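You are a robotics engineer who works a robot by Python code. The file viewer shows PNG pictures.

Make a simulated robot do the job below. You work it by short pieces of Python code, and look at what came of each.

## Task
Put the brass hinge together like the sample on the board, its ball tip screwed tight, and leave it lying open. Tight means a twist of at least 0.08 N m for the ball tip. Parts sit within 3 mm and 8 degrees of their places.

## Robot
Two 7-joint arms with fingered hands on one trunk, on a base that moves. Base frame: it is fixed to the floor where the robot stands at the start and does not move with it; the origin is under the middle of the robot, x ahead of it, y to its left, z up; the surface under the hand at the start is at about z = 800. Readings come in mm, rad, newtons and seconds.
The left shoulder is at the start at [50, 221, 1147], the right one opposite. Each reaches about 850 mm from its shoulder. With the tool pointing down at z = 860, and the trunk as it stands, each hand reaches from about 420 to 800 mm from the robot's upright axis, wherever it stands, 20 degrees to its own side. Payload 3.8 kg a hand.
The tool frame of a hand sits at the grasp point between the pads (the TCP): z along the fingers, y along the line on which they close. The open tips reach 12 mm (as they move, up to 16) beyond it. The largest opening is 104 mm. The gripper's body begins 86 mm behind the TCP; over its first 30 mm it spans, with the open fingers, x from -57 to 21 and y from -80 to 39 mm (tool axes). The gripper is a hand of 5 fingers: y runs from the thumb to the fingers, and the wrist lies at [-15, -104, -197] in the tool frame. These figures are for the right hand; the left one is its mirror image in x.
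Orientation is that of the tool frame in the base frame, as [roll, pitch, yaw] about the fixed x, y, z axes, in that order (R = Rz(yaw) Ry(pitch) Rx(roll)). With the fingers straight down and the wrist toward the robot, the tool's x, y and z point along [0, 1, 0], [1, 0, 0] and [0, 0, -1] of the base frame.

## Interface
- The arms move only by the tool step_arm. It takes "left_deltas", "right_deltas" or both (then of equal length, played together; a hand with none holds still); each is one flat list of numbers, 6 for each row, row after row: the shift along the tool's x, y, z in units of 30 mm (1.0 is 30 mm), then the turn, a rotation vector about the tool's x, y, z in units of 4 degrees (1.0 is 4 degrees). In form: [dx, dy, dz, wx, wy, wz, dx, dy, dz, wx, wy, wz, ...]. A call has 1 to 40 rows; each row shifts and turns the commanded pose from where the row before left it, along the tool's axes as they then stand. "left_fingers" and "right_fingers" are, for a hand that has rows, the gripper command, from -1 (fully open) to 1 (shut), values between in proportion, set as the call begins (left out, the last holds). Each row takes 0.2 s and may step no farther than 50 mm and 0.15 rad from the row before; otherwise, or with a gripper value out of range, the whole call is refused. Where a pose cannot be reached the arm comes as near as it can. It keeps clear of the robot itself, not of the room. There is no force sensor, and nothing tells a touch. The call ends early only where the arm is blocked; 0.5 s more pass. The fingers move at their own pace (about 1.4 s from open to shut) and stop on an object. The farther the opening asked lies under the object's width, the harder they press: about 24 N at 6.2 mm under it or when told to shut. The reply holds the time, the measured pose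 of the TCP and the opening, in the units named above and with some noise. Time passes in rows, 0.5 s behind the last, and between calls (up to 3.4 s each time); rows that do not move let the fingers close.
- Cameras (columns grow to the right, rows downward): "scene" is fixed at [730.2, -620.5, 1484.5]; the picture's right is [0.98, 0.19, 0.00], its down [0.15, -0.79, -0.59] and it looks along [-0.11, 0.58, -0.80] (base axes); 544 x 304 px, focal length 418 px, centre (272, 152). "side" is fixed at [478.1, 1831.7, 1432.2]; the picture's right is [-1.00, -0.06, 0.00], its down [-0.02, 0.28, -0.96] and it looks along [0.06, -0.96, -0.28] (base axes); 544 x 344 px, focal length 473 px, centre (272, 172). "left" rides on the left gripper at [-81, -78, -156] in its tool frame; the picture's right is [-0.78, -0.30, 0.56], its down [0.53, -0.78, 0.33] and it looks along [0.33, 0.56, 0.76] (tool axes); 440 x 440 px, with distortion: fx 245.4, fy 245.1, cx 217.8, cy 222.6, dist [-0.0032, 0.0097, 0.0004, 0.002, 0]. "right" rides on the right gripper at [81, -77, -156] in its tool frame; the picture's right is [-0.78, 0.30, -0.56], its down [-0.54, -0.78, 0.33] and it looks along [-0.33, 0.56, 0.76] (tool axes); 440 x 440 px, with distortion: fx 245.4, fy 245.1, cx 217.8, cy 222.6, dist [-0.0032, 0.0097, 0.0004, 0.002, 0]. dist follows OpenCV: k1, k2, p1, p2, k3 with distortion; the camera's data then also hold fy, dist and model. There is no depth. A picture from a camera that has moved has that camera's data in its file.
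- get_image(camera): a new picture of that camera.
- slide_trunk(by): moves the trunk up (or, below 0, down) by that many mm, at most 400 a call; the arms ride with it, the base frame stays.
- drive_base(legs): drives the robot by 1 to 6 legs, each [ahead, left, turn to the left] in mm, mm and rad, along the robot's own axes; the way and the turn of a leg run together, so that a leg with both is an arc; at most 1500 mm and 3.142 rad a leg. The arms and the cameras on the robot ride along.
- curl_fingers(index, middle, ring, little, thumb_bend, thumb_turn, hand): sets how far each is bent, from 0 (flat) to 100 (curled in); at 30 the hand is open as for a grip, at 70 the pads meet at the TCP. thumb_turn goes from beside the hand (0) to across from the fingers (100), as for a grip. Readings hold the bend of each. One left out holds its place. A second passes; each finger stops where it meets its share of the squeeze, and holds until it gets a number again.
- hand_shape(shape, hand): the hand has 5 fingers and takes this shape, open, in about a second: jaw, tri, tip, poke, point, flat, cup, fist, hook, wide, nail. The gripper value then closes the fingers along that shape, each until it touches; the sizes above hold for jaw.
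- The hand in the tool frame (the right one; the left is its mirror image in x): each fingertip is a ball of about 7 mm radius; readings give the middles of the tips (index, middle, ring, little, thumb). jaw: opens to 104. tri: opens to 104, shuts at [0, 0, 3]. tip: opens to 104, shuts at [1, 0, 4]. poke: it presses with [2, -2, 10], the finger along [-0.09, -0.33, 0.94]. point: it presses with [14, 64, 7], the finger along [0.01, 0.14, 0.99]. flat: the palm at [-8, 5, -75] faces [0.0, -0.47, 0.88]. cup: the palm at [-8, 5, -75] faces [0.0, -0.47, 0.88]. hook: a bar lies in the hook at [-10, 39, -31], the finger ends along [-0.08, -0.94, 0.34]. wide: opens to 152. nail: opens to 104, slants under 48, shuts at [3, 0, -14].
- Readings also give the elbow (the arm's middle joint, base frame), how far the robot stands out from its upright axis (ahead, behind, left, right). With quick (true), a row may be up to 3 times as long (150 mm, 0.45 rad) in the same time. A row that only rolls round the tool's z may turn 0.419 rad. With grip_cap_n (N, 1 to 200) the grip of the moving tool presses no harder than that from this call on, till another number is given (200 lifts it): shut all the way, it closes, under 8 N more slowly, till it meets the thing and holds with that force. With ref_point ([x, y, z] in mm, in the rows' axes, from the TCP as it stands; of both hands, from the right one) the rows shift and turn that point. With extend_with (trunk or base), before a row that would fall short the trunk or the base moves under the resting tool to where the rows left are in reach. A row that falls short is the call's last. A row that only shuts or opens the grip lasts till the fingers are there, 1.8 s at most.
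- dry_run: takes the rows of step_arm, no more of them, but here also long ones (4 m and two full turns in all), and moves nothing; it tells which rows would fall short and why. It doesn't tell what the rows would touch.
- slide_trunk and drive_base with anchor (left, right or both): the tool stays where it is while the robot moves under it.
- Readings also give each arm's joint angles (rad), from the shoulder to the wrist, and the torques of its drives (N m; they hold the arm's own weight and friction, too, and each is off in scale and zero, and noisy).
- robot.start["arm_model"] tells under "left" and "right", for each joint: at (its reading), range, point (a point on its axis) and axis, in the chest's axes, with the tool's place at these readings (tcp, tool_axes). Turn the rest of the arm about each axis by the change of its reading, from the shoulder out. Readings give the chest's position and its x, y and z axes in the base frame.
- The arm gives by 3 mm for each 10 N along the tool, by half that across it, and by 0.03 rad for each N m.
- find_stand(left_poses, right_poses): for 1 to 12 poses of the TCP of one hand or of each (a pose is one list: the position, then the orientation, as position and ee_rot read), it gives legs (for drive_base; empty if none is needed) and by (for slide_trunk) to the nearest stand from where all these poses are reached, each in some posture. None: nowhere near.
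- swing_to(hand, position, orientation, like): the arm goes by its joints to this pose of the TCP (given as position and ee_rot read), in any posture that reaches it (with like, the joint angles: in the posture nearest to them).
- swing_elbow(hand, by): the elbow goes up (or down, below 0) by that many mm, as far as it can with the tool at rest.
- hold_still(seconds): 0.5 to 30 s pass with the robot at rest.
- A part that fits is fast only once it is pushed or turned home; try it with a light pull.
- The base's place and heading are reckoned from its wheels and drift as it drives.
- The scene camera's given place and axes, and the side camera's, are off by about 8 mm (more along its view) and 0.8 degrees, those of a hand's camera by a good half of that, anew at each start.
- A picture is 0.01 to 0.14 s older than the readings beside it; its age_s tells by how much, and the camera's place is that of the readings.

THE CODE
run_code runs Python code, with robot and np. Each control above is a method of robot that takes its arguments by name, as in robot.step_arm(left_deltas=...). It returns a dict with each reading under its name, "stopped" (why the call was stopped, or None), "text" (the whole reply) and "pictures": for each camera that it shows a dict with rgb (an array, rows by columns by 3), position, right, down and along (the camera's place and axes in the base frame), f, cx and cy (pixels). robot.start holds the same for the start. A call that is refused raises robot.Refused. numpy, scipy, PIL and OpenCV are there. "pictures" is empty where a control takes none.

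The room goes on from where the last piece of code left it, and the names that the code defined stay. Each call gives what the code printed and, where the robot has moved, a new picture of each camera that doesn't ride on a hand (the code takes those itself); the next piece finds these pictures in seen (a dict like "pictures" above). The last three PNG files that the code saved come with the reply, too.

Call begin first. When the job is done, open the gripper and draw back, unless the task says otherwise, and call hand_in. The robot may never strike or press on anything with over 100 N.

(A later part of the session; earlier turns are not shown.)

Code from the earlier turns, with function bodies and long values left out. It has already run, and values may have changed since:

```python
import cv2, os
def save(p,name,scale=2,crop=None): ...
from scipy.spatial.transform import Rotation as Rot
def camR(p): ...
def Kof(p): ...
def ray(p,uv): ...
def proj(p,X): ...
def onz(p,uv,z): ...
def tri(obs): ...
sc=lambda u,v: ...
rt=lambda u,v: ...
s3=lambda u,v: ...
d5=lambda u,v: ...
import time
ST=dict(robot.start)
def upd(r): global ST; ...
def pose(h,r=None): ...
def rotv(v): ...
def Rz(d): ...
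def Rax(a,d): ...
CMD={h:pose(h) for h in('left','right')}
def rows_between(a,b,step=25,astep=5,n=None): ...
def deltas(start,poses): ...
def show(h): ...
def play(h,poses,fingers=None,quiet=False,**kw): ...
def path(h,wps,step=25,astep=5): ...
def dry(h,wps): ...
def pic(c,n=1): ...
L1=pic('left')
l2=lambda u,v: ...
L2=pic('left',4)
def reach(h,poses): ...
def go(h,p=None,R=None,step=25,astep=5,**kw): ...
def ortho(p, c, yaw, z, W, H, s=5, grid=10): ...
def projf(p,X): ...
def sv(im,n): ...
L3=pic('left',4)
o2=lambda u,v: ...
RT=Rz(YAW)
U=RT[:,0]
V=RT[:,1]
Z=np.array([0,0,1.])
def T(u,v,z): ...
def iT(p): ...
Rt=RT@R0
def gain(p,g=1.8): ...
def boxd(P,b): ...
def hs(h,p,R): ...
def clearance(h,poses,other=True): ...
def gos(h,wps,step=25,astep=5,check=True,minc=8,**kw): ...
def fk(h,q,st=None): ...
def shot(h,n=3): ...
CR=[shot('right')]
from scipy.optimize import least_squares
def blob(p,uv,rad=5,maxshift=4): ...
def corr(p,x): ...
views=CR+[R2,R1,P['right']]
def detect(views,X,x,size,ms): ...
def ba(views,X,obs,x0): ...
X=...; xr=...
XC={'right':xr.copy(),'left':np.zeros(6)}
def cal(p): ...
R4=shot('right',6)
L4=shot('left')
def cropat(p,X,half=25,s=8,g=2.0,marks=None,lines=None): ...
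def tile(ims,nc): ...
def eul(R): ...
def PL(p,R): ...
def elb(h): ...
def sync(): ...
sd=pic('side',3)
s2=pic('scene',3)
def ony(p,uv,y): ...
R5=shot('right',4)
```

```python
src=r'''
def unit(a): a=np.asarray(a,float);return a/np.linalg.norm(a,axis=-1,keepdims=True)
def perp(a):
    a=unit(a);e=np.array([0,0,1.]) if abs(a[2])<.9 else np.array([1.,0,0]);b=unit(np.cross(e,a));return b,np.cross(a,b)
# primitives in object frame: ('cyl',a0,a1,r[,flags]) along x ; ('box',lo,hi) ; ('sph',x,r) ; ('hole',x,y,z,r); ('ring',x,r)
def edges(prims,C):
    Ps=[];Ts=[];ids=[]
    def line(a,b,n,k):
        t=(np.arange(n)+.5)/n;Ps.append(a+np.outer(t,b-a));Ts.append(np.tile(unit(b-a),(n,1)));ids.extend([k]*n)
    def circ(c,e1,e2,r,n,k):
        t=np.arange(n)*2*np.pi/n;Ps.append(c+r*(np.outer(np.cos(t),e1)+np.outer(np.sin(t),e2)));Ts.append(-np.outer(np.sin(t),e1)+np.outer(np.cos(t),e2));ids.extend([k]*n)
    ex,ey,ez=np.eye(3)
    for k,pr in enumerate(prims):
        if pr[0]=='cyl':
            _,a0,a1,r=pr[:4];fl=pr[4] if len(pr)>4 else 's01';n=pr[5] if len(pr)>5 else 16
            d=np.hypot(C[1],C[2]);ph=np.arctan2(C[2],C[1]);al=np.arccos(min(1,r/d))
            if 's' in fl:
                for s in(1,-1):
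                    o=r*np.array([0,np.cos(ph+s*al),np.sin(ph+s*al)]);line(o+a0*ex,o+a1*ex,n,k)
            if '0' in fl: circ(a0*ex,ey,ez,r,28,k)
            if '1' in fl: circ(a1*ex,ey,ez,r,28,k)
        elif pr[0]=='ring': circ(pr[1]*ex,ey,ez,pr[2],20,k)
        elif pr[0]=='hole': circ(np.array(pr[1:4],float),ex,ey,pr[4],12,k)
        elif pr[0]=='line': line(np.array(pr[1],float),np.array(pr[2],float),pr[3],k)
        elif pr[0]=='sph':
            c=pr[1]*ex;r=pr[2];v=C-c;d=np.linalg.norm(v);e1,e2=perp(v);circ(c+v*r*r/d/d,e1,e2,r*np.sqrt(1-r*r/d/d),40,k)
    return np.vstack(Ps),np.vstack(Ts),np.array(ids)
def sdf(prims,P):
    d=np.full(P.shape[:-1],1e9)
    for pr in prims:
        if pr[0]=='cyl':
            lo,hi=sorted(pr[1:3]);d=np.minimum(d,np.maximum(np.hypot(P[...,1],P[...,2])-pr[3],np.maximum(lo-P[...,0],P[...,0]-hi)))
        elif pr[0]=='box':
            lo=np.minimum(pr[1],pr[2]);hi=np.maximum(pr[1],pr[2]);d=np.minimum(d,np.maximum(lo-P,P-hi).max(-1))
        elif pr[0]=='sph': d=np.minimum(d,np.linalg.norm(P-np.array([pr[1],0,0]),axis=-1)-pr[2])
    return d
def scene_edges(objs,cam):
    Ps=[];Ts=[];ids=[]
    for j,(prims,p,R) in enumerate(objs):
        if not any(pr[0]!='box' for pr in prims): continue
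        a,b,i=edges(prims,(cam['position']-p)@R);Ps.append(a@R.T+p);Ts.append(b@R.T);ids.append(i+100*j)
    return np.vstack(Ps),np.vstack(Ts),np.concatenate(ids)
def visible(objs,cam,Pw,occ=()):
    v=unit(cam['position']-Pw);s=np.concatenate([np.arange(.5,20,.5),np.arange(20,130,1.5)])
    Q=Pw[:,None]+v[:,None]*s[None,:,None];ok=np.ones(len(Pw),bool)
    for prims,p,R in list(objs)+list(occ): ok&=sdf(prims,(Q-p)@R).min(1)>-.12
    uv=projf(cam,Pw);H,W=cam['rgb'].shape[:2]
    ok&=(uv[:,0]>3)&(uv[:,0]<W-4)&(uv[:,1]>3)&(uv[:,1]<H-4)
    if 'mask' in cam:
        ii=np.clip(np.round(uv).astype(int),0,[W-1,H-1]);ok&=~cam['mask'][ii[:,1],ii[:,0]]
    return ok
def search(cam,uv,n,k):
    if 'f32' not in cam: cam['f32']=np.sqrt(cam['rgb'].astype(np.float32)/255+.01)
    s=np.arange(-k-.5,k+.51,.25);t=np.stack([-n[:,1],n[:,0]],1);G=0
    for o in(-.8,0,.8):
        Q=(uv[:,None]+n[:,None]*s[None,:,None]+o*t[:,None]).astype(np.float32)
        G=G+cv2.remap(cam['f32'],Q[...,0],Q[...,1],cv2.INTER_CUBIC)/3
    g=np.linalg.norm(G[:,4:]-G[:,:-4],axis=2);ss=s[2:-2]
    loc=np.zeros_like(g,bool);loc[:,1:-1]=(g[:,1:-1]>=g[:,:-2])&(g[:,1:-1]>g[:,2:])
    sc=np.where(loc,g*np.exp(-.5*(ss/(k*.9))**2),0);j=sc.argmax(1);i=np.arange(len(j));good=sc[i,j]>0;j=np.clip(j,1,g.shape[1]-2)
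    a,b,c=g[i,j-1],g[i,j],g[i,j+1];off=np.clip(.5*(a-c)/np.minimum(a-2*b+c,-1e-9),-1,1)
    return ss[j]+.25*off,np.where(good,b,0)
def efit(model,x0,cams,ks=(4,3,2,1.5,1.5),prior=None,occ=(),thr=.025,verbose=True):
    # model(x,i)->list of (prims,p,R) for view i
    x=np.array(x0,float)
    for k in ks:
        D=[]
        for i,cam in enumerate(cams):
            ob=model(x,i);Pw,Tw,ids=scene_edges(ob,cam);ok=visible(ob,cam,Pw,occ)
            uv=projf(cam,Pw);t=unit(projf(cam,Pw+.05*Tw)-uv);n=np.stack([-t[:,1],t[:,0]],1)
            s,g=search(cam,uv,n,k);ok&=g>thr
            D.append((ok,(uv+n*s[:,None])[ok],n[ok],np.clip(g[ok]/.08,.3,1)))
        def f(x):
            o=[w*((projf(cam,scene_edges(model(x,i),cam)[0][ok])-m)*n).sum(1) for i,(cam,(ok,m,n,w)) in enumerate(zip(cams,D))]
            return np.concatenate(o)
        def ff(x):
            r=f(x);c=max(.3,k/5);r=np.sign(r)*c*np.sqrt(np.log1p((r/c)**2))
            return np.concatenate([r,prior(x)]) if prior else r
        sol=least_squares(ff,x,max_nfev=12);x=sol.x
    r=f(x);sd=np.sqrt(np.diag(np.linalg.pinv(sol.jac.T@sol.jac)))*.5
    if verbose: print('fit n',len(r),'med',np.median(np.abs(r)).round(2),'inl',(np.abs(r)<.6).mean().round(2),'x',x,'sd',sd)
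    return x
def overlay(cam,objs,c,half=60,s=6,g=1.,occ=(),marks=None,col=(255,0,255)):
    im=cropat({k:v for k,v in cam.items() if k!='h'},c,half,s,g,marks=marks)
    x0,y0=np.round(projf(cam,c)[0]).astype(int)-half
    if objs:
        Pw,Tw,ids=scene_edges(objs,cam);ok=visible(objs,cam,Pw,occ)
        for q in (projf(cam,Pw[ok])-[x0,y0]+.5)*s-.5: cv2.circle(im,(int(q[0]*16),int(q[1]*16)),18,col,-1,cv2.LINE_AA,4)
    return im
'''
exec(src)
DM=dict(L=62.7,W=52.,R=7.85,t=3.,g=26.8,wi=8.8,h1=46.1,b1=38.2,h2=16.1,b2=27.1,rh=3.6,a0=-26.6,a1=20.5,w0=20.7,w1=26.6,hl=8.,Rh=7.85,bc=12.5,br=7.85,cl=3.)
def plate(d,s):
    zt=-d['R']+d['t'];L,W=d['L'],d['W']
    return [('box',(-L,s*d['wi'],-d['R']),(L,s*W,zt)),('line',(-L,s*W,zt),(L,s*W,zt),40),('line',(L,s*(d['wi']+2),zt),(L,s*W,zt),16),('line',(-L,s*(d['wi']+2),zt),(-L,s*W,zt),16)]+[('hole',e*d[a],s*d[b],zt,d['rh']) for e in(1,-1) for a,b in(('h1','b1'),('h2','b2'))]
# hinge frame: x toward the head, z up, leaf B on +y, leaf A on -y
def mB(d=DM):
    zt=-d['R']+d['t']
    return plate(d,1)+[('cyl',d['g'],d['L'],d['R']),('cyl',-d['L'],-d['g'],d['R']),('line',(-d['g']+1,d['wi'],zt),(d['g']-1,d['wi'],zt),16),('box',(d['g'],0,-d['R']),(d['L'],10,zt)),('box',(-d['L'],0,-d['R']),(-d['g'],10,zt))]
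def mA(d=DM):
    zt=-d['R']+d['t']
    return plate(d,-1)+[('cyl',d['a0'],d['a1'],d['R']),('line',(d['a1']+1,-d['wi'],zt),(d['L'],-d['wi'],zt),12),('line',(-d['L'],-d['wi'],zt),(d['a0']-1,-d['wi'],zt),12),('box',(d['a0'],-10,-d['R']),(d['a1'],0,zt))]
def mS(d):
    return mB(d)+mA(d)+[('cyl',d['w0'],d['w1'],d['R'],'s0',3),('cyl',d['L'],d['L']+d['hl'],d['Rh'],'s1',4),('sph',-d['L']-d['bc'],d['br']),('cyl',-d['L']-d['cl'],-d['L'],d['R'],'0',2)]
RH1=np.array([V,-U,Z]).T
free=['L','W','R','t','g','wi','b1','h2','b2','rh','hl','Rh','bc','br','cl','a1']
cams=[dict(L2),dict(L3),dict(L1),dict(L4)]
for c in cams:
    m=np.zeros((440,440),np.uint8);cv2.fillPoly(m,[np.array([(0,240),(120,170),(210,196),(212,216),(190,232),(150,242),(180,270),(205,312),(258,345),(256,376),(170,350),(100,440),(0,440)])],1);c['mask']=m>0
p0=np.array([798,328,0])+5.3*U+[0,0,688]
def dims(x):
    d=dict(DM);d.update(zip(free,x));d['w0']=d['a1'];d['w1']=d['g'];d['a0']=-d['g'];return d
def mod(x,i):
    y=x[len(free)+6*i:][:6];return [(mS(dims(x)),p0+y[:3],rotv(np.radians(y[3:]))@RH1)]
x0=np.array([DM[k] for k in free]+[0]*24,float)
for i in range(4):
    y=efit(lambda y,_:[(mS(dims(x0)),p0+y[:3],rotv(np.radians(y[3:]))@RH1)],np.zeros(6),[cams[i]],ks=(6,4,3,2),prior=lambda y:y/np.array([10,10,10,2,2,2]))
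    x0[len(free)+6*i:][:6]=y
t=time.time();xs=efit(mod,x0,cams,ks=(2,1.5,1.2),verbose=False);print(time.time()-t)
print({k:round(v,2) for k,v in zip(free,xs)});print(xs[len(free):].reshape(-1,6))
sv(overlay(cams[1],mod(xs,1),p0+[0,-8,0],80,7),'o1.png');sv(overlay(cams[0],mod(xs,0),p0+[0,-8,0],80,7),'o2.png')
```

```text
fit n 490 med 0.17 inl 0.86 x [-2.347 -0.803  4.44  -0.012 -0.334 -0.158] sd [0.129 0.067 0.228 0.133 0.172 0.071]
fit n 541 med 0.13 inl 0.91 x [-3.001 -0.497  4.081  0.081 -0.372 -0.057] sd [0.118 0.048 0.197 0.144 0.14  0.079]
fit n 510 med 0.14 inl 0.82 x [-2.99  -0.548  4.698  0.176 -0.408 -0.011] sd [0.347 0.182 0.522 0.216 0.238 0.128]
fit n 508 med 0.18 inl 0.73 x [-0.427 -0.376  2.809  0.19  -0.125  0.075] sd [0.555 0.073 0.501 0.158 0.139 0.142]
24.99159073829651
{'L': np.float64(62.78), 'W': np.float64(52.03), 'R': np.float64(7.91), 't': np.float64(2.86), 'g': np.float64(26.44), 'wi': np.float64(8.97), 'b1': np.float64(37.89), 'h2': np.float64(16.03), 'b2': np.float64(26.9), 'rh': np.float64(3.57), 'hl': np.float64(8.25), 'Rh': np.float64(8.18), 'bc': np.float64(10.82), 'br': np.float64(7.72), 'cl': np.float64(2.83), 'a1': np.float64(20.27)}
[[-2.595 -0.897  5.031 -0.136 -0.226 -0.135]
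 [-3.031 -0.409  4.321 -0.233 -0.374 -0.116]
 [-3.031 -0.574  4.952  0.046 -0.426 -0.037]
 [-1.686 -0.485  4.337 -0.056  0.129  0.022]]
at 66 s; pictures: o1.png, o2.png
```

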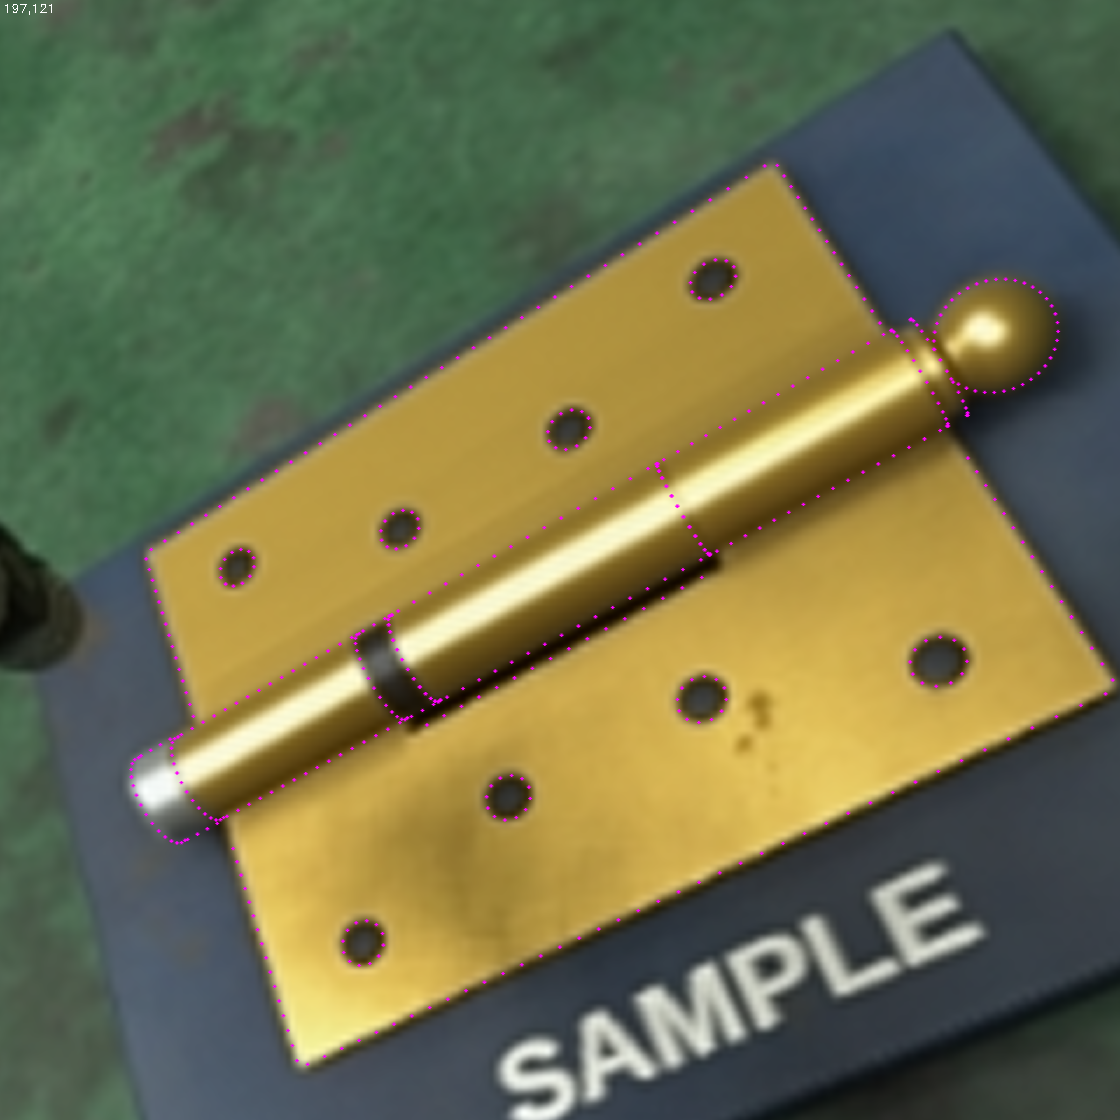

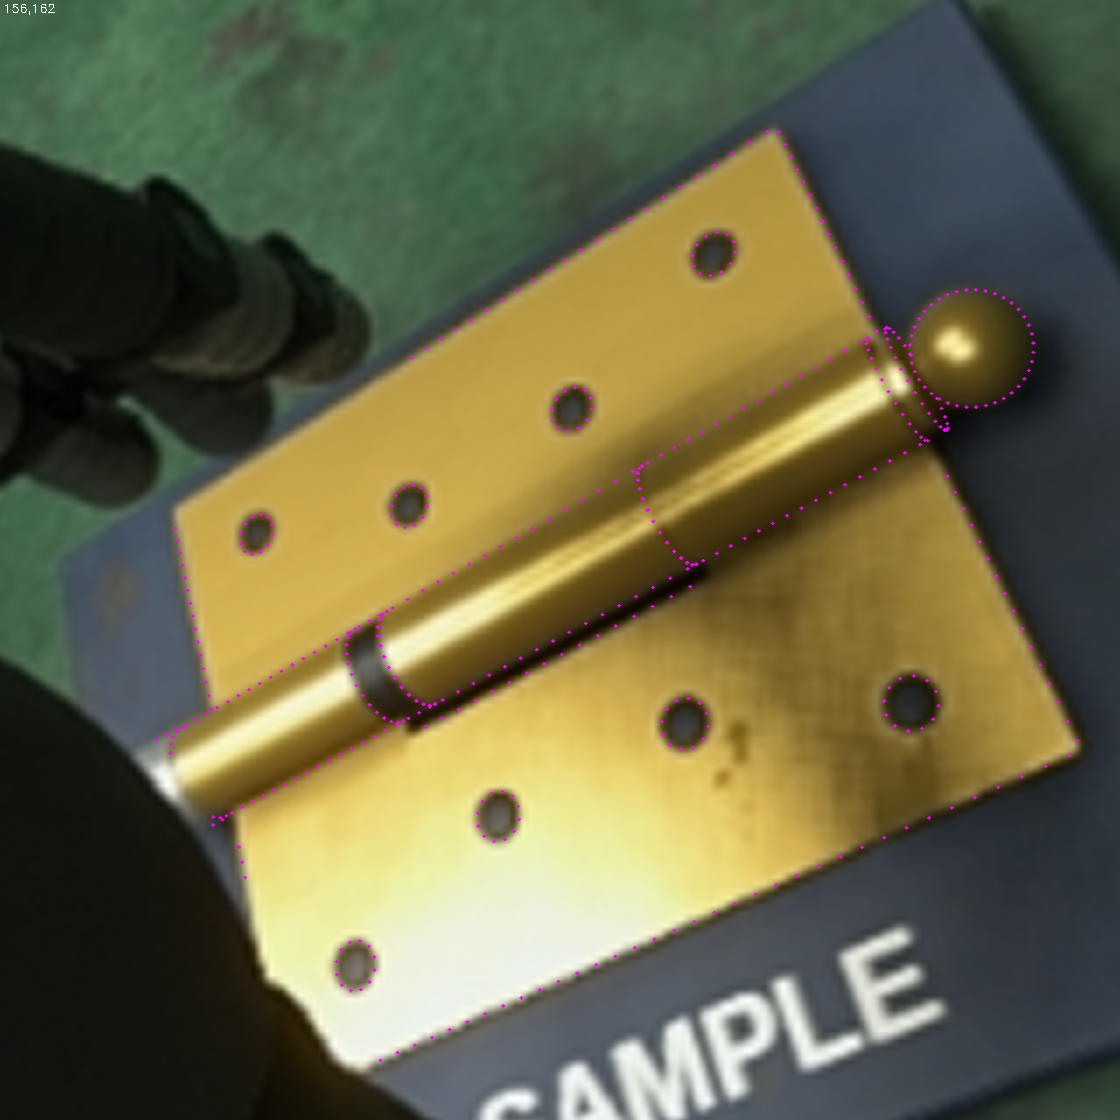

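```python
DM.update({k:float(v) for k,v in zip(free,xs)});DM.update(a0=-26.2,w0=20.4,w1=26.4)
def fmask(h,poly=None):
    m=np.zeros((440,440),np.uint8)
    poly=poly or [(0,240),(120,170),(210,196),(212,216),(190,232),(150,242),(180,270),(205,312),(258,345),(256,376),(170,350),(100,440),(0,440)]
    poly=np.array(poly)
    if h=='right': poly=np.stack([429-poly[:,0],poly[:,1]-2],1);poly[poly[:,0]==429,0]=440
    cv2.fillPoly(m,[poly.astype(np.int32)],1);return cv2.dilate(m,np.ones((5,5)))>0
def C_(p,mask=True):
    q=cal(p);q.pop('f32',None)
    if mask: q['mask']=fmask(p['h'])
    return q
def fitpose(prims,p0,Rm,cams,ks=(6,4,3,2,1.5),sp=(10,10,10),sa=(2,2,5),occ=(),others=(),verbose=True):
    sg=np.array(list(sp)+list(sa),float)
    f=lambda y,_:[(prims,p0+RT@y[:3],rotv(RT@np.radians(y[3:]))@Rm)]
    y=efit(f,np.zeros(6),cams,ks=ks,prior=lambda y:y/sg,occ=list(occ)+list(others),verbose=verbose)
    return f(y,0)[0]
def desc(o,n=''):
    _,p,R=o;ax=iT(R[:,0]);ay=iT(R[:,1])
    print(n,'p',iT(p).round(2),'yaw %.2f pitch %.2f roll %.2f'%(np.degrees(np.arctan2(ax[1],ax[0])),np.degrees(np.arcsin(ax[2])),np.degrees(np.arcsin(ay[2]))))
c5=C_(R5)
print([iT(onz(c5,l2(*uv),672)) for uv in[(192,484),(260,495),(313,524),(353,567)]])
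oB=fitpose(mB(),T(960,52,677),RH1,[c5]);desc(oB,'B')
fr=['g','R','L']
def modB(x,i):
    d=dict(DM);d.update(zip(fr,x));y=x[3:];return [(mB(d),oB[1]+y[:3],rotv(np.radians(y[3:]))@oB[2])]
efit(modB,[DM[k] for k in fr]+[0]*6,[c5],ks=(2,1.5,1.2))
sv(overlay(c5,[oB],oB[1]-20*U,80,7,1.8),'o1.png')
cs=[C_(p) for p in (R4,CR[0],CR[1],CR[3],CR[4],CR[5])]
RA0=Rz(2.8)@np.array([-V,U,Z]).T
oAs=[fitpose(mA(),T(612,33,693),RA0,[c]) for c in cs]
for o in oAs: desc(o,'A')
fr=['a0','a1','R']
def modA(x,i):
    d=dict(DM);d.update(zip(fr,x));y=x[3+6*i:][:6];return [(mA(d),oAs[i][1]+y[:3],rotv(np.radians(y[3:]))@oAs[i][2])]
xa=efit(modA,[DM[k] for k in fr]+[0]*36,cs,ks=(2,1.5),verbose=False);print(xa[:3])
sv(overlay(cs[0],modA(xa,0),oAs[0][1]-20*U,90,6,1.8),'o2.png')
```

```text
[array([919.272,  99.62 , 672.   ]), array([931.206,  69.671, 672.   ]), array([931.818,  38.042, 672.   ]), array([921.949,   7.333, 672.   ])]
fit n 239 med 0.11 inl 0.84 x [-1.532  2.58   0.35  -0.456  0.052  1.82 ] sd [0.162 0.083 0.388 0.422 0.493 0.175]
B p [958.47  54.58 677.35] yaw 91.82 pitch -0.46 roll 0.06
fit n 222 med 0.09 inl 0.93 x [26.893  8.018 63.125  0.247 -0.356 -0.777  0.477 -0.398  0.176] sd [0.186 0.108 0.302 0.318 0.302 0.873 0.561 0.827 0.208]
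fit n 141 med 0.16 inl 0.8 x [ 0.065  4.543  2.867 -0.261  0.469  0.072] sd [0.165 0.092 0.384 0.541 0.599 0.226]
fit n 133 med 0.13 inl 0.91 x [-1.488  3.31   3.061  0.32  -0.14   0.045] sd [0.094 0.118 0.418 0.402 0.799 0.118]
fit n 180 med 0.2 inl 0.85 x [-0.022  2.82   3.4   -0.477  1.019 -0.01 ] sd [0.088 0.109 0.387 0.429 0.72  0.117]
fit n 160 med 0.13 inl 0.87 x [-0.876  2.056  2.406 -0.153  0.056 -0.096] sd [0.097 0.122 0.293 0.467 0.466 0.171]
fit n 158 med 0.11 inl 0.91 x [ 0.038  1.478  3.653  0.133 -0.072 -0.039] sd [0.089 0.093 0.474 0.398 0.751 0.093]
fit n 164 med 0.22 inl 0.78 x [ 0.452  2.062  3.681 -1.55  -0.323  0.202] sd [0.091 0.163 0.583 0.536 0.566 0.133]
A p [612.06  37.54 695.87] yaw -87.13 pitch 0.24 roll -0.48
A p [610.51  36.31 696.06] yaw -87.15 pitch -0.31 roll 0.16
A p [611.98  35.82 696.4 ] yaw -87.21 pitch 0.43 roll -1.04
A p [611.12  35.06 695.41] yaw -87.30 pitch 0.15 roll -0.06
A p [612.04  34.48 696.65] yaw -87.24 pitch -0.13 roll 0.08
A p [612.45  35.06 696.68] yaw -87.00 pitch 1.56 roll 0.24
[-26.564  20.745   8.013]
at 66 s; pictures: o1.png, o2.png
```

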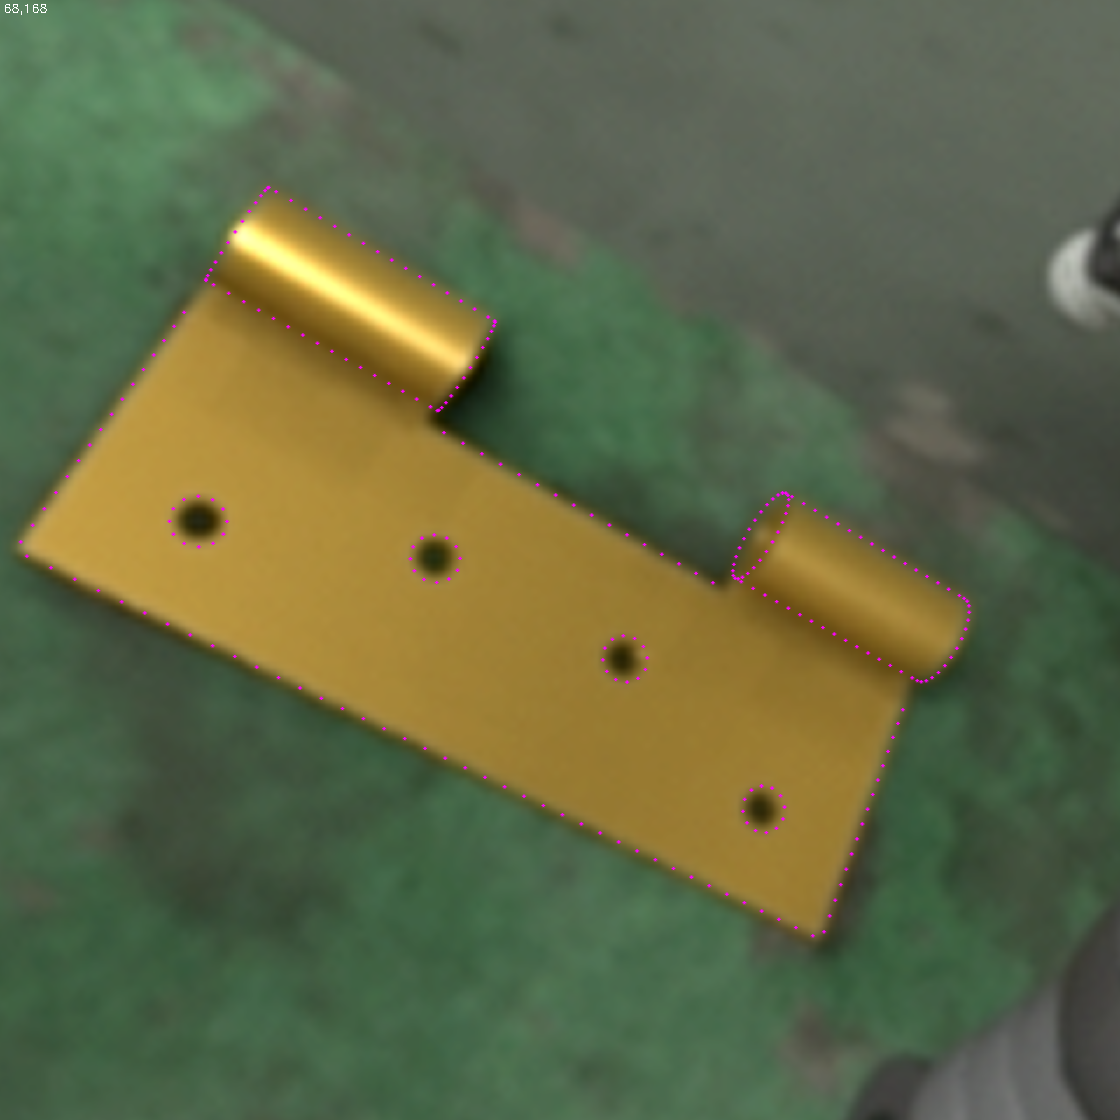

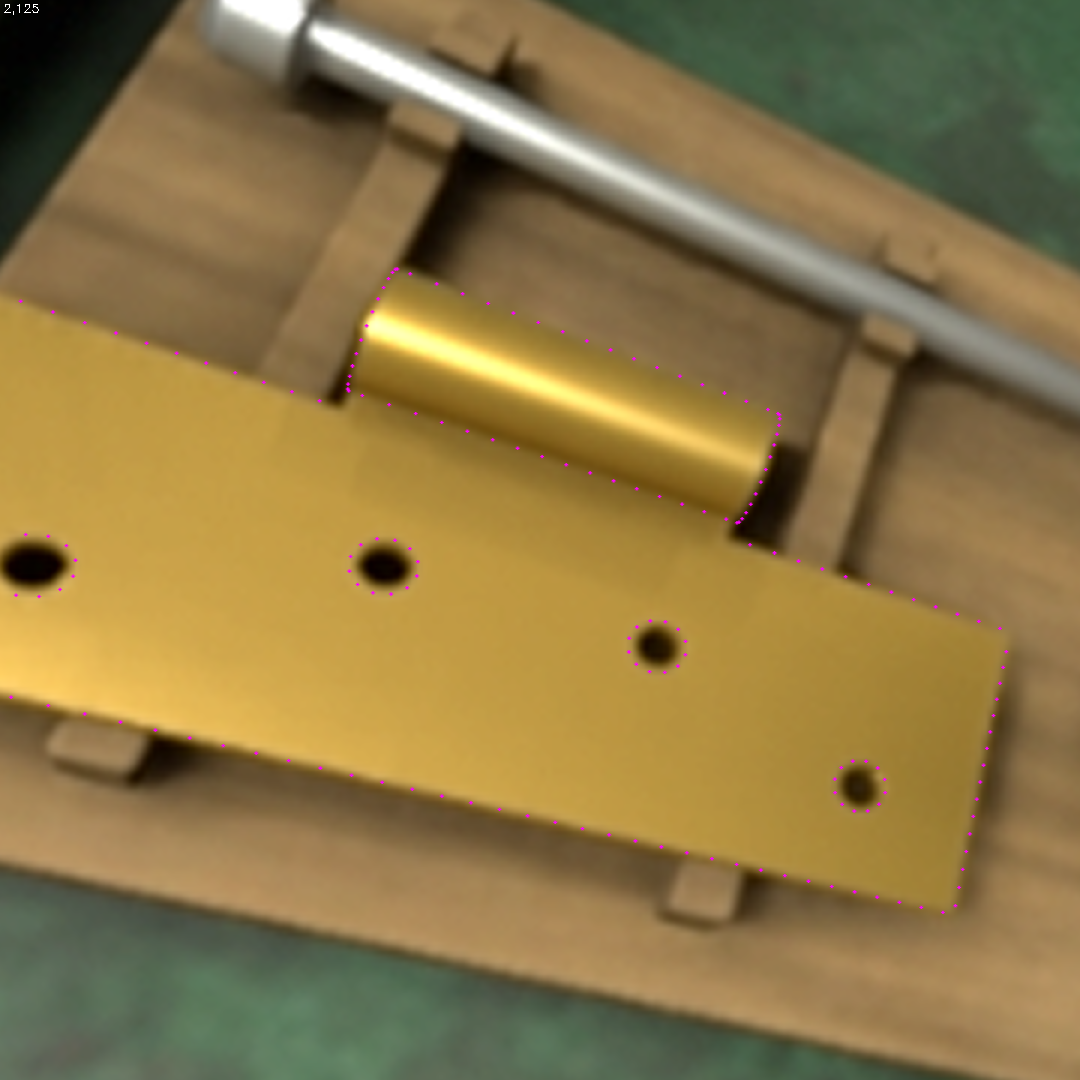

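```python
DM.update(rh=2.65,g=26.75,a0=-26.45,a1=20.6,R=7.95)
def tipobjs(p,idx=(0,1,4)): return [([('sph',0,7.)],p['tp']+p['tR']@p['tips'][i],np.eye(3)) for i in idx]
def hold(h,n=1,**kw): return play(h,[CMD[h]]*n,**kw)
ims=[]
for f in (-1,0,0.35,0.7):
    hold('right',3,fingers=f);p=shot('right',3);print(ST['right_fingertips'],ST['right_bend'])
    c=C_(p,False)
    for i in (0,4): ims.append(overlay(c,tipobjs(p),p['tp']+p['tR']@p['tips'][i],22,9,2.2))
sv(tile(ims,4),'m.png')
save(gain(p),'r.png',2)
```

```text
right pos [ 891.  -224.1  760.5] err [-1.534 -0.475  0.5  ] aerr [-0.134 -0.058 -0.057] w 102.0 q [ 2.218  1.11  -1.772  1.227  1.339 -1.012  0.546] t 66.3
[[8.9, 57.9, 2.9], [-8.8, 58.1, 4.2], [-25.3, -6.4, -55.0], [-35.7, -8.1, -61.7], [-0.6, -59.7, 2.6]] [31.0, 30.0, 95.0, 96.0, 30.0, 97.0]
right pos [ 891.  -224.1  760.5] err [-1.534 -0.475  0.5  ] aerr [-0.245 -0.029 -0.057] w 51.4 q [ 2.218  1.11  -1.772  1.227  1.339 -1.012  0.546] t 68.6
[[9.5, 33.3, 4.0], [-8.5, 33.5, 3.3], [-25.3, -6.4, -55.0], [-35.7, -8.1, -61.7], [0.2, -34.0, 3.3]] [50.0, 50.0, 95.0, 96.0, 51.0, 100.0]
right pos [ 891.  -224.1  760.5] err [-1.534 -0.475  0.5  ] aerr [-0.245 -0.029 -0.057] w 31.9 q [ 2.218  1.11  -1.772  1.227  1.339 -1.012  0.546] t 70.6
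[[9.1, 24.2, 3.9], [-8.8, 24.1, 4.1], [-25.3, -6.4, -55.0], [-37.2, -8.5, -61.2], [-0.7, -25.0, 3.4]] [57.0, 57.0, 95.0, 96.0, 57.0, 100.0]
right pos [ 891.  -224.1  760.5] err [-1.534 -0.475  0.5  ] aerr [-0.134 -0.058 -0.057] w 15.5 q [ 2.218  1.11  -1.772  1.227  1.339 -1.012  0.546] t 72.8
[[9.5, 14.8, 3.6], [-9.4, 15.4, 3.9], [-25.3, -6.4, -55.0], [-37.2, -8.5, -61.2], [0.7, -15.1, 2.5]] [64.0, 64.0, 95.0, 96.0, 64.0, 100.0]
at 73 s; pictures: scene, side, m.png, r.png
```

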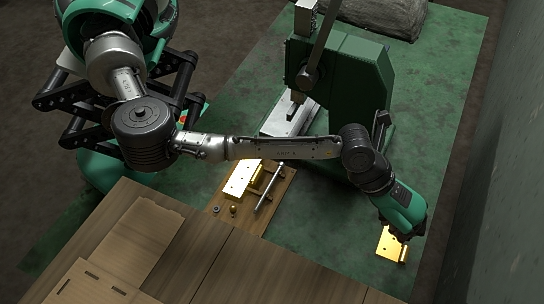

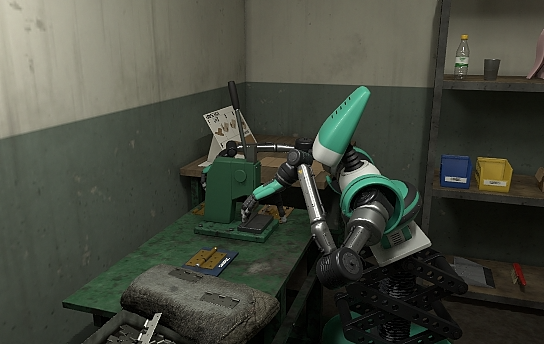

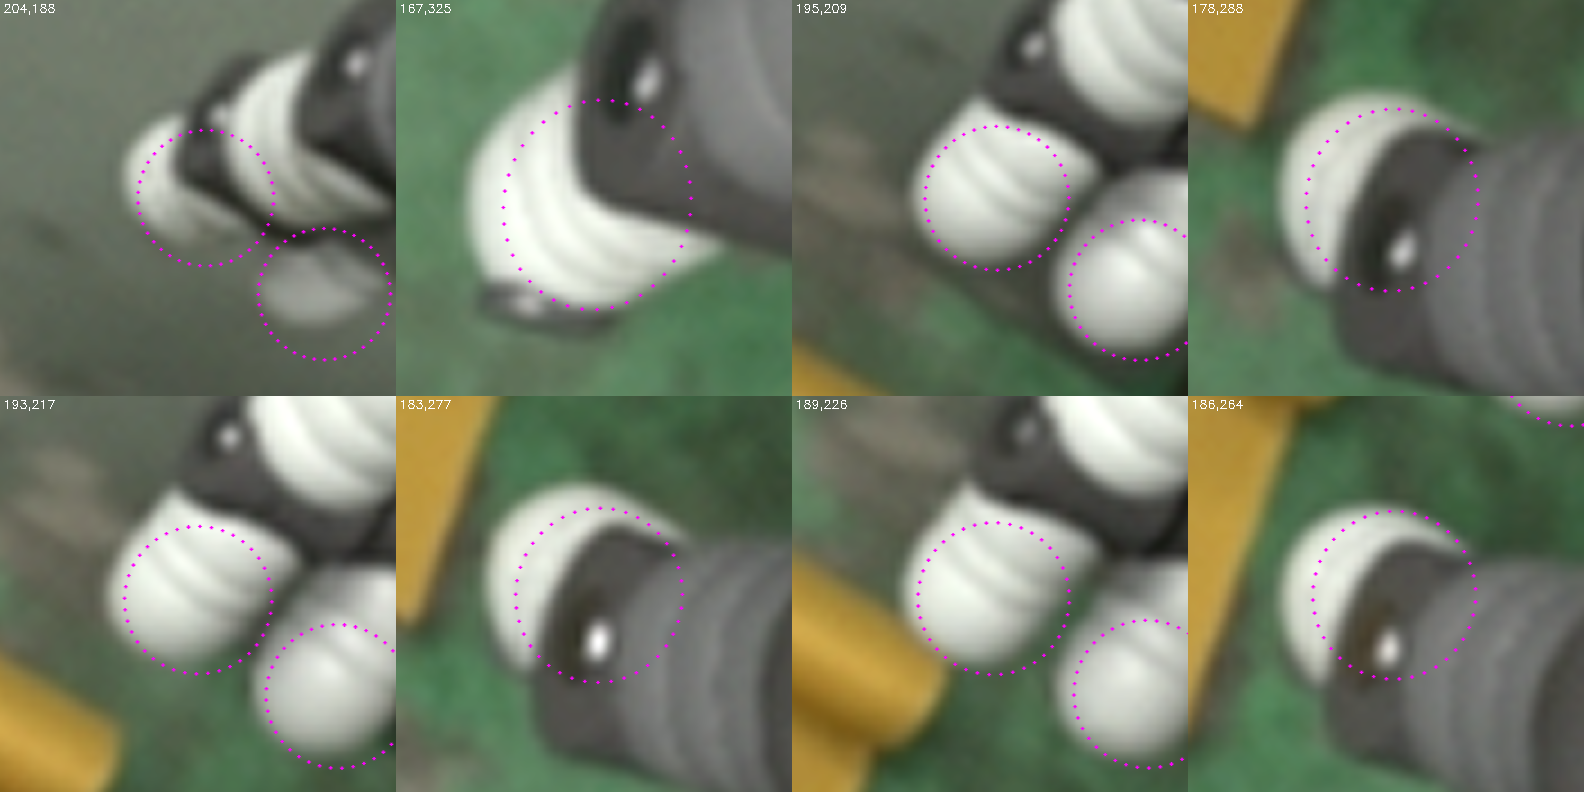

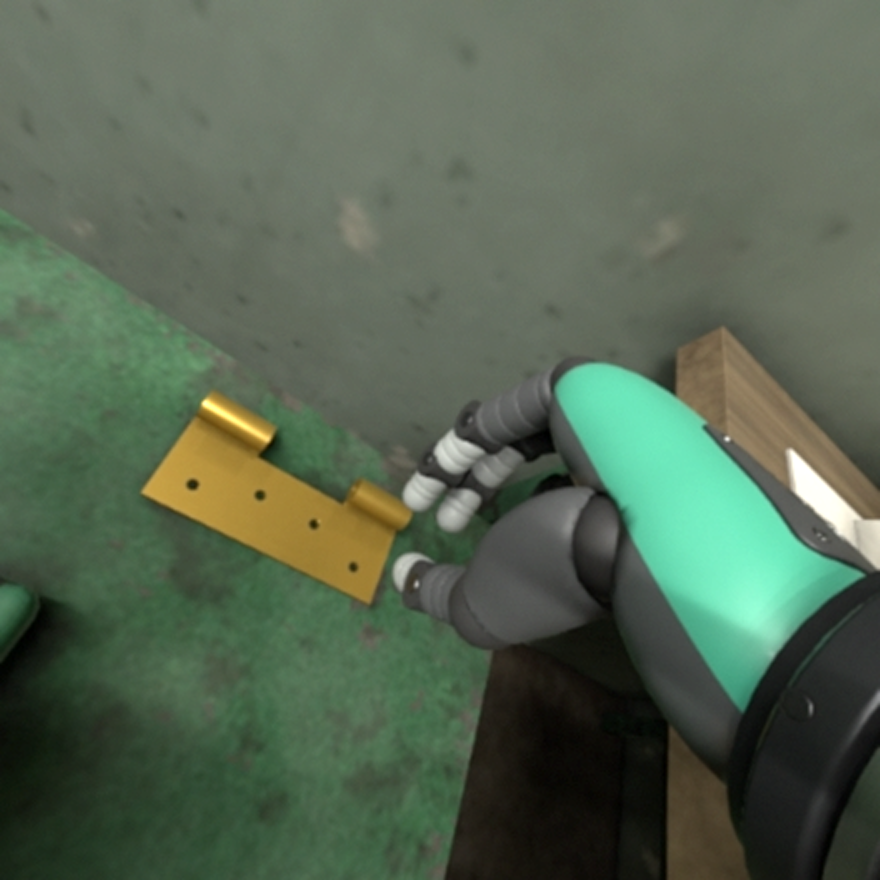

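```python
TIPR=[]
for f in (0.2,0.45,0.7):
    hold('right',3,fingers=f);p=shot('right',3)
    tp=[]
    for k in range(4): tp.append(upd(robot.hold_still(seconds=.5))['right_fingertips'])
    p['tips']=np.mean(tp,0);TIPR.append(p)
def tipfit(p,i,r=7.):
    c=C_(p,False);X=p['tp']+p['tR']@p['tips'][i];Rc=camR(c)
    # only the half of the outline that faces away from the finger
    d=unit(p['tR']@np.array([0,-.5,1.]));v=unit(c['position']-X);d=unit(d-v*(d@v));e=np.cross(v,d)
    th=np.radians(np.linspace(-80,80,25));dirs=np.outer(np.cos(th),d)+np.outer(np.sin(th),e)
    uv=projf(c,X+r*dirs);c0=projf(c,X)[0];n=unit(uv-c0)
    s,g=search(c,uv,n,3.5)
    sol=least_squares(lambda z:n@z[:2]+z[2]-s,[0,0,0],loss='cauchy',f_scale=.3)
    return X,c0+sol.x[:2],sol.x
tobs=[]
for p in TIPR:
    for i in (0,1):
        X_,m,z=tipfit(p,i);print(p['tips'][i],z);tobs.append((p,X_,m))
ks=list(X);obs=detect(views,X,xr,4.2,2.5)
def fba(z):
    pv=z[6:6+6*len(views)].reshape(-1,6);Y=dict(zip(ks,z[6+6*len(views):].reshape(-1,3)))
    qs=[corr(p,z[:6]+pv[i]) for i,p in enumerate(views)]
    r=[(projf(qs[i],Y[k])[0]-m)/.2 for i,k,m in obs]+[z[:3]/4,z[3:6]/.8,(pv/[.8,.8,.8,.2,.2,.2]).ravel()]
    r+=[(projf(corr(p,z[:6]),X_)[0]-m)/1. for p,X_,m in tobs]
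    return np.concatenate(r)
s=least_squares(fba,np.concatenate([xr,np.zeros(6*len(views))]+[X[k] for k in ks]),loss='soft_l1')
print(s.x[:6],np.sqrt(np.diag(np.linalg.inv(s.jac.T@s.jac)))[:6]);print(s.x[6:6+6*len(views)].reshape(-1,6));print(s.fun[-12:])
Y=dict(zip(ks,s.x[6+6*len(views):].reshape(-1,3)))
for k in Y: print(k,iT(Y[k]))
print(np.linalg.norm(Y['h1']-Y['h4']),np.linalg.norm(Y['b1']-Y['b4']))
```

```text
right pos [ 891.  -224.1  760.5] err [-1.534 -0.475  0.5  ] aerr [-0.245 -0.029 -0.057] w 39.9 q [ 2.218  1.11  -1.772  1.227  1.339 -1.012  0.546] t 74.8
right pos [ 891.  -224.1  760.5] err [-1.534 -0.475  0.5  ] aerr [-0.134 -0.058 -0.057] w 29.1 q [ 2.218  1.11  -1.772  1.227  1.339 -1.012  0.546] t 78.8
right pos [ 891.  -224.1  760.5] err [-1.534 -0.475  0.5  ] aerr [-0.245 -0.029 -0.057] w 15.1 q [ 2.218  1.11  -1.772  1.227  1.339 -1.012  0.546] t 82.5
[ 9.2 28.1  3.8] [-2.072 -1.789 -0.551]
[-8.9 27.1  4.7] [-0.345 -2.773 -0.396]
[ 8.9 20.4  3.4] [ 0.728 -2.739  1.765]
[-8.  20.7  3.5] [-1.014 -1.597 -0.286]
[ 7.7 14.5  4. ] [-2.306 -2.077 -0.397]
[-9.3 15.1  3.5] [-2.206 -1.729 -0.575]
[ 0.466  0.096 -4.3   -0.357  0.618 -0.672] [0.692 0.768 1.77  0.316 0.258 0.327]
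[[ 0.384 -0.13   1.114 -0.021  0.068  0.113]
 [-0.352 -0.436  2.065 -0.006 -0.061 -0.049]
 [ 0.218 -0.723 -1.22   0.135  0.131  0.069]
 [-0.429  0.24  -0.189 -0.017 -0.037  0.012]
 [ 0.186  0.255 -0.248 -0.114  0.015 -0.012]
 [-0.43  -0.275 -0.312  0.064  0.004 -0.183]
 [ 0.535  0.18   1.27   0.037  0.092 -0.038]
 [ 0.05   0.438 -0.352 -0.038 -0.073 -0.012]
 [-0.706 -0.663 -0.488  0.058 -0.175  0.043]]
[ 0.757 -0.227 -0.661  0.932 -2.112  0.787 -0.059 -0.209  0.889  0.197  1.11  -0.012]
s1 [675.567  90.722 675.946]
s2 [677.083 -88.808 676.35 ]
h2 [584.199  47.613 688.219]
h3 [585.63   15.823 688.37 ]
h4 [576.103 -14.529 688.193]
s3 [553.563 -90.333 675.768]
s4 [552.325  88.193 675.868]
h1 [571.908  76.92  688.486]
b1 [917.193  95.792 671.243]
b2 [929.43   66.314 671.091]
b3 [930.377  34.461 670.947]
b4 [919.726   4.399 671.444]
91.54559360053479 91.42871868105088
at 85 s; pictures: scene, side
```

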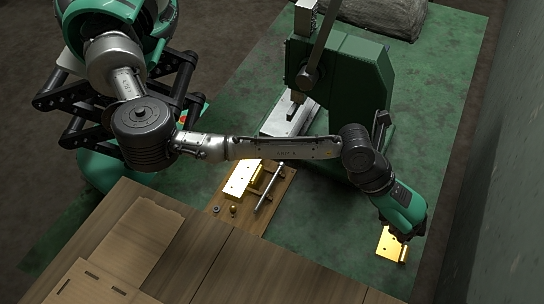

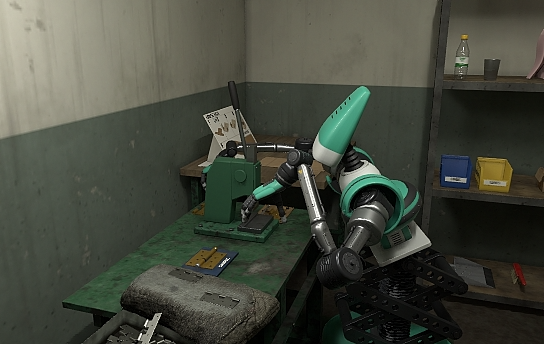

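```python
XC['right']=s.x[:6].copy()
def goto(h,p=None,R=None,it=1,**kw):
    # move, then take out the remaining error seen in the readings
    p=CMD[h][0] if p is None else np.array(p,float);R=CMD[h][1] if R is None else R
    q=kw.pop('quiet',False);r=go(h,p,R,quiet=True,**kw)
    for i in range(it):
        m,M=pose(h)
        if r['stopped'] or (np.linalg.norm(m-p)<.35 and np.linalg.norm(Rot.from_matrix(M@R.T).as_rotvec())<.003): break
        if np.linalg.norm(m-p)>8: print('large error');break
        CMD[h]=(m,M);r=go(h,p,R,quiet=True,check=False)
    if not q: show(h)
    return r
oB=fitpose(mB(),oB[1],oB[2],[C_(R5)]);desc(oB,'B')
def graspR(o,sx,tilt=0):
    x=o[2][:,0]*sx;x=unit(x*[1,1,0]);z=-Z;R=np.array([x,np.cross(z,x),z]).T
    return R@Rax([1,0,0],tilt)
Rg=graspR(oB,1,5);print(iT(Rg.T))
pg=oB[1]+oB[2][:,0]*-40
hold('right',1,fingers=0.25)
goto('right',pg+[0,0,30],Rg);elb('right')
R6=shot('right',3);c=C_(R6,False)
oB=fitpose(mB(),oB[1],oB[2],[c],ks=(3,2,1.5),sa=(.5,.5,3));desc(oB,'B')
sv(overlay(c,[oB],oB[1]-20*U,90,6,1.8),'o1.png')
```

```text
fit n 257 med 0.11 inl 0.95 x [ 0.297 -2.395 -2.009  0.412  0.176 -0.052] sd [0.149 0.081 0.362 0.393 0.464 0.161]
B p [958.77  52.19 675.34] yaw 91.77 pitch -0.04 roll 0.22
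[[-0.031  1.     0.   ]
 [ 0.996  0.031 -0.087]
 [-0.087 -0.003 -0.996]]
right pos [ 891.  -224.1  760.5] err [-1.534 -0.475  0.5  ] aerr [-0.245 -0.029 -0.057] w 38.2 q [ 2.218  1.11  -1.772  1.227  1.339 -1.012  0.546] t 86.0
right pos [ 930.9 -238.5  705.3] err [ 0.452 -1.822 -0.068] aerr [-0.327 -0.14   0.294] w 38.5 q [ 2.046  0.848 -1.705  0.73   1.539 -0.962  0.232] t 87.8
right shoulder [278.  64. 925.] elbow [548. -50. 928.] wrist [874.  -5. 911.] arm clearance (93.3, 'hub')
fit n 264 med 0.1 inl 0.97 x [ 0.03   1.911 -0.51   0.104 -0.062 -0.009] sd [0.053 0.054 0.194 0.177 0.223 0.067]
B p [958.8   54.1  674.83] yaw 91.76 pitch 0.06 roll 0.16
at 88 s; pictures: scene, side, o1.png
```

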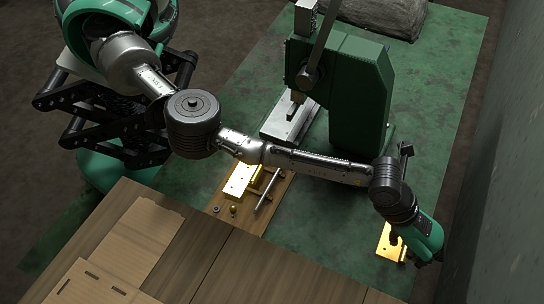

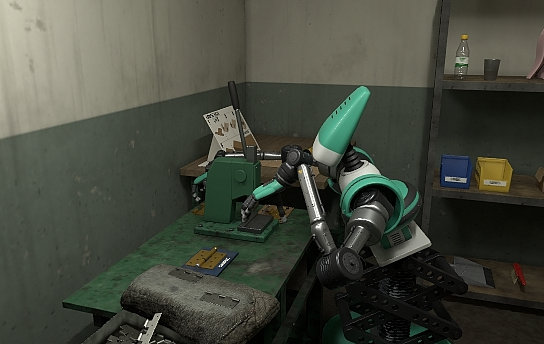

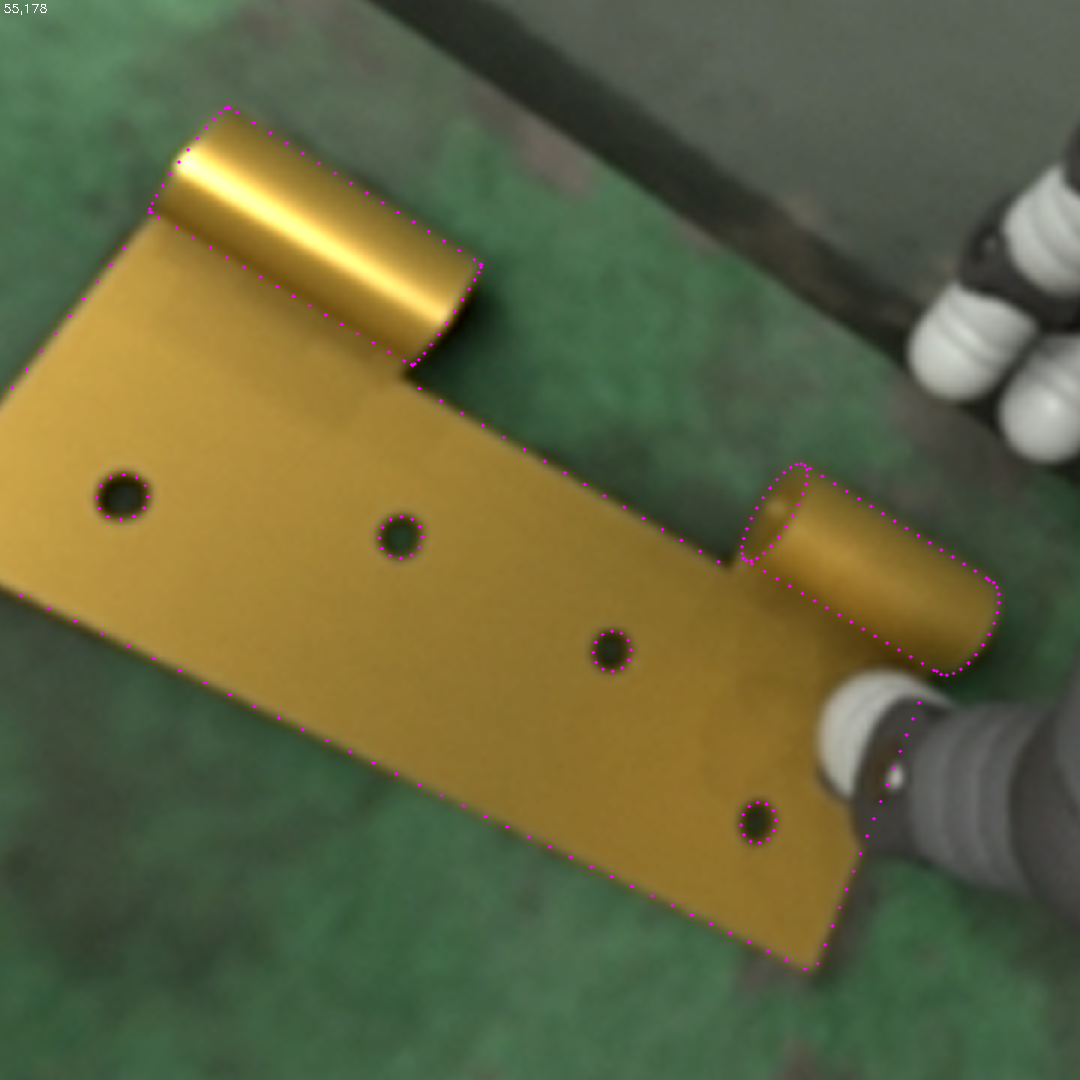

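```python
def jac(h):
    p,R,pts,ax=fk(h,ST[h+'_joint angles']);return np.vstack([np.cross(ax,(p-pts)/1000).T,ax.T])
def force(h,t0):
    J=jac(h);w=np.array([.3,.3,.15,.15,.04,.04,.03]);d=np.array(ST[h+'_joint torques'])-t0
    return iT(-np.linalg.lstsq(J[:3].T/w[:,None],d/w,rcond=None)[0])
def tq(h): return np.array(ST[h+'_joint torques'])
def rel(h,d,**kw):
    kw.setdefault('check',False);return go(h,CMD[h][0]+RT@np.array(d,float),None,**kw)
pg=oB[1]+oB[2][:,0]*-40
hold('right',1,fingers=0.42,quiet=True)
go('right',pg+[0,0,17],Rg,step=6);rel('right',[0,0,-3]);t0=tq('right')
for i in range(9):
    rel('right',[0,0,-1],quiet=True);p=shot('right',1);o=fitpose(mB(),oB[1],oB[2],[C_(p,False)],ks=(2,1.5),sa=(.3,.3,3),verbose=False)
    F=force('right',t0)
    print('cmd',(CMD['right'][0][2]-pg[2]).round(1),'meas',(pose('right')[0][2]-pg[2]).round(1),'tcp in B',((p['tp']-o[1])@o[2]).round(1),'F',F.round(1),ST['right_bend'],tq('right'))
    if F[2]>2.5: break
sv(overlay(C_(p,False),[o],pg,60,8,1.8),'o1.png')
```

```text
right pos [ 930.8 -233.   692.6] err [-0.166  1.839  0.814] aerr [-0.327 -0.14   0.351] w 27.3 q [ 2.021  0.845 -1.702  0.733  1.534 -0.941  0.243] t 90.1
right pos [ 930.8 -234.5  689.2] err [-0.166  0.339  0.414] aerr [-0.327 -0.14   0.351] w 27.3 q [ 2.014  0.843 -1.7    0.728  1.534 -0.934  0.241] t 90.8
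cmd 13.0 meas 13.9 tcp in B [-38.7   0.3  14. ] F [-0.1  0.   0.2] [58.0, 59.0, 95.0, 96.0, 60.0, 100.0] [16.81 -0.41  5.08 -0.97 -0.11  0.63 -0.03]
cmd 12.0 meas 12.8 tcp in B [-38.9  -0.2  12.4] F [-0.3 -0.1  0.2] [58.0, 59.0, 95.0, 96.0, 60.0, 100.0] [16.78 -1.01  5.17 -1.   -0.11  0.66 -0.04]
cmd 11.0 meas 12.2 tcp in B [-39.3   0.1  12.1] F [-0.1  0.1  0.1] [58.0, 59.0, 95.0, 96.0, 60.0, 100.0] [16.87 -0.17  5.09 -1.02 -0.11  0.64 -0.02]
cmd 10.0 meas 9.9 tcp in B [-38.3  -0.6  11.1] F [-0.2  0.1  0.1] [58.0, 59.0, 95.0, 96.0, 60.0, 100.0] [16.86 -0.3   5.07 -1.06 -0.11  0.65 -0.04]
cmd 9.0 meas 9.9 tcp in B [-38.4  -0.7  11. ] F [-0.3 -0.   0.4] [58.0, 59.0, 95.0, 96.0, 60.0, 100.0] [16.73 -0.53  5.05 -1.1  -0.1   0.65 -0.03]
cmd 8.0 meas 9.9 tcp in B [-39.2  -0.7   9.5] F [-0.2  0.   0.1] [58.0, 59.0, 95.0, 96.0, 60.0, 100.0] [16.89 -0.11  5.03 -1.04 -0.09  0.65 -0.03]
cmd 7.0 meas 7.4 tcp in B [-40.9  -1.1   8.5] F [-0.3 -0.1  0.4] [58.0, 59.0, 95.0, 96.0, 60.0, 100.0] [16.68 -0.96  5.08 -1.05 -0.09  0.64 -0.03]
cmd 6.0 meas 7.7 tcp in B [-39.9  -1.6   7.6] F [-0.2 -0.2  1.3] [58.0, 59.0, 95.0, 96.0, 60.0, 100.0] [16.18 -0.18  4.77 -0.71 -0.07  0.56 -0.03]
cmd 5.0 meas 6.4 tcp in B [-38.8  -2.    5.9] F [0.4 0.4 2.3] [59.0, 59.0, 95.0, 96.0, 60.0, 100.0] [15.12 -0.42  4.41 -1.33 -0.12  0.31 -0.11]
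at 100 s; pictures: scene, side, o1.png
```

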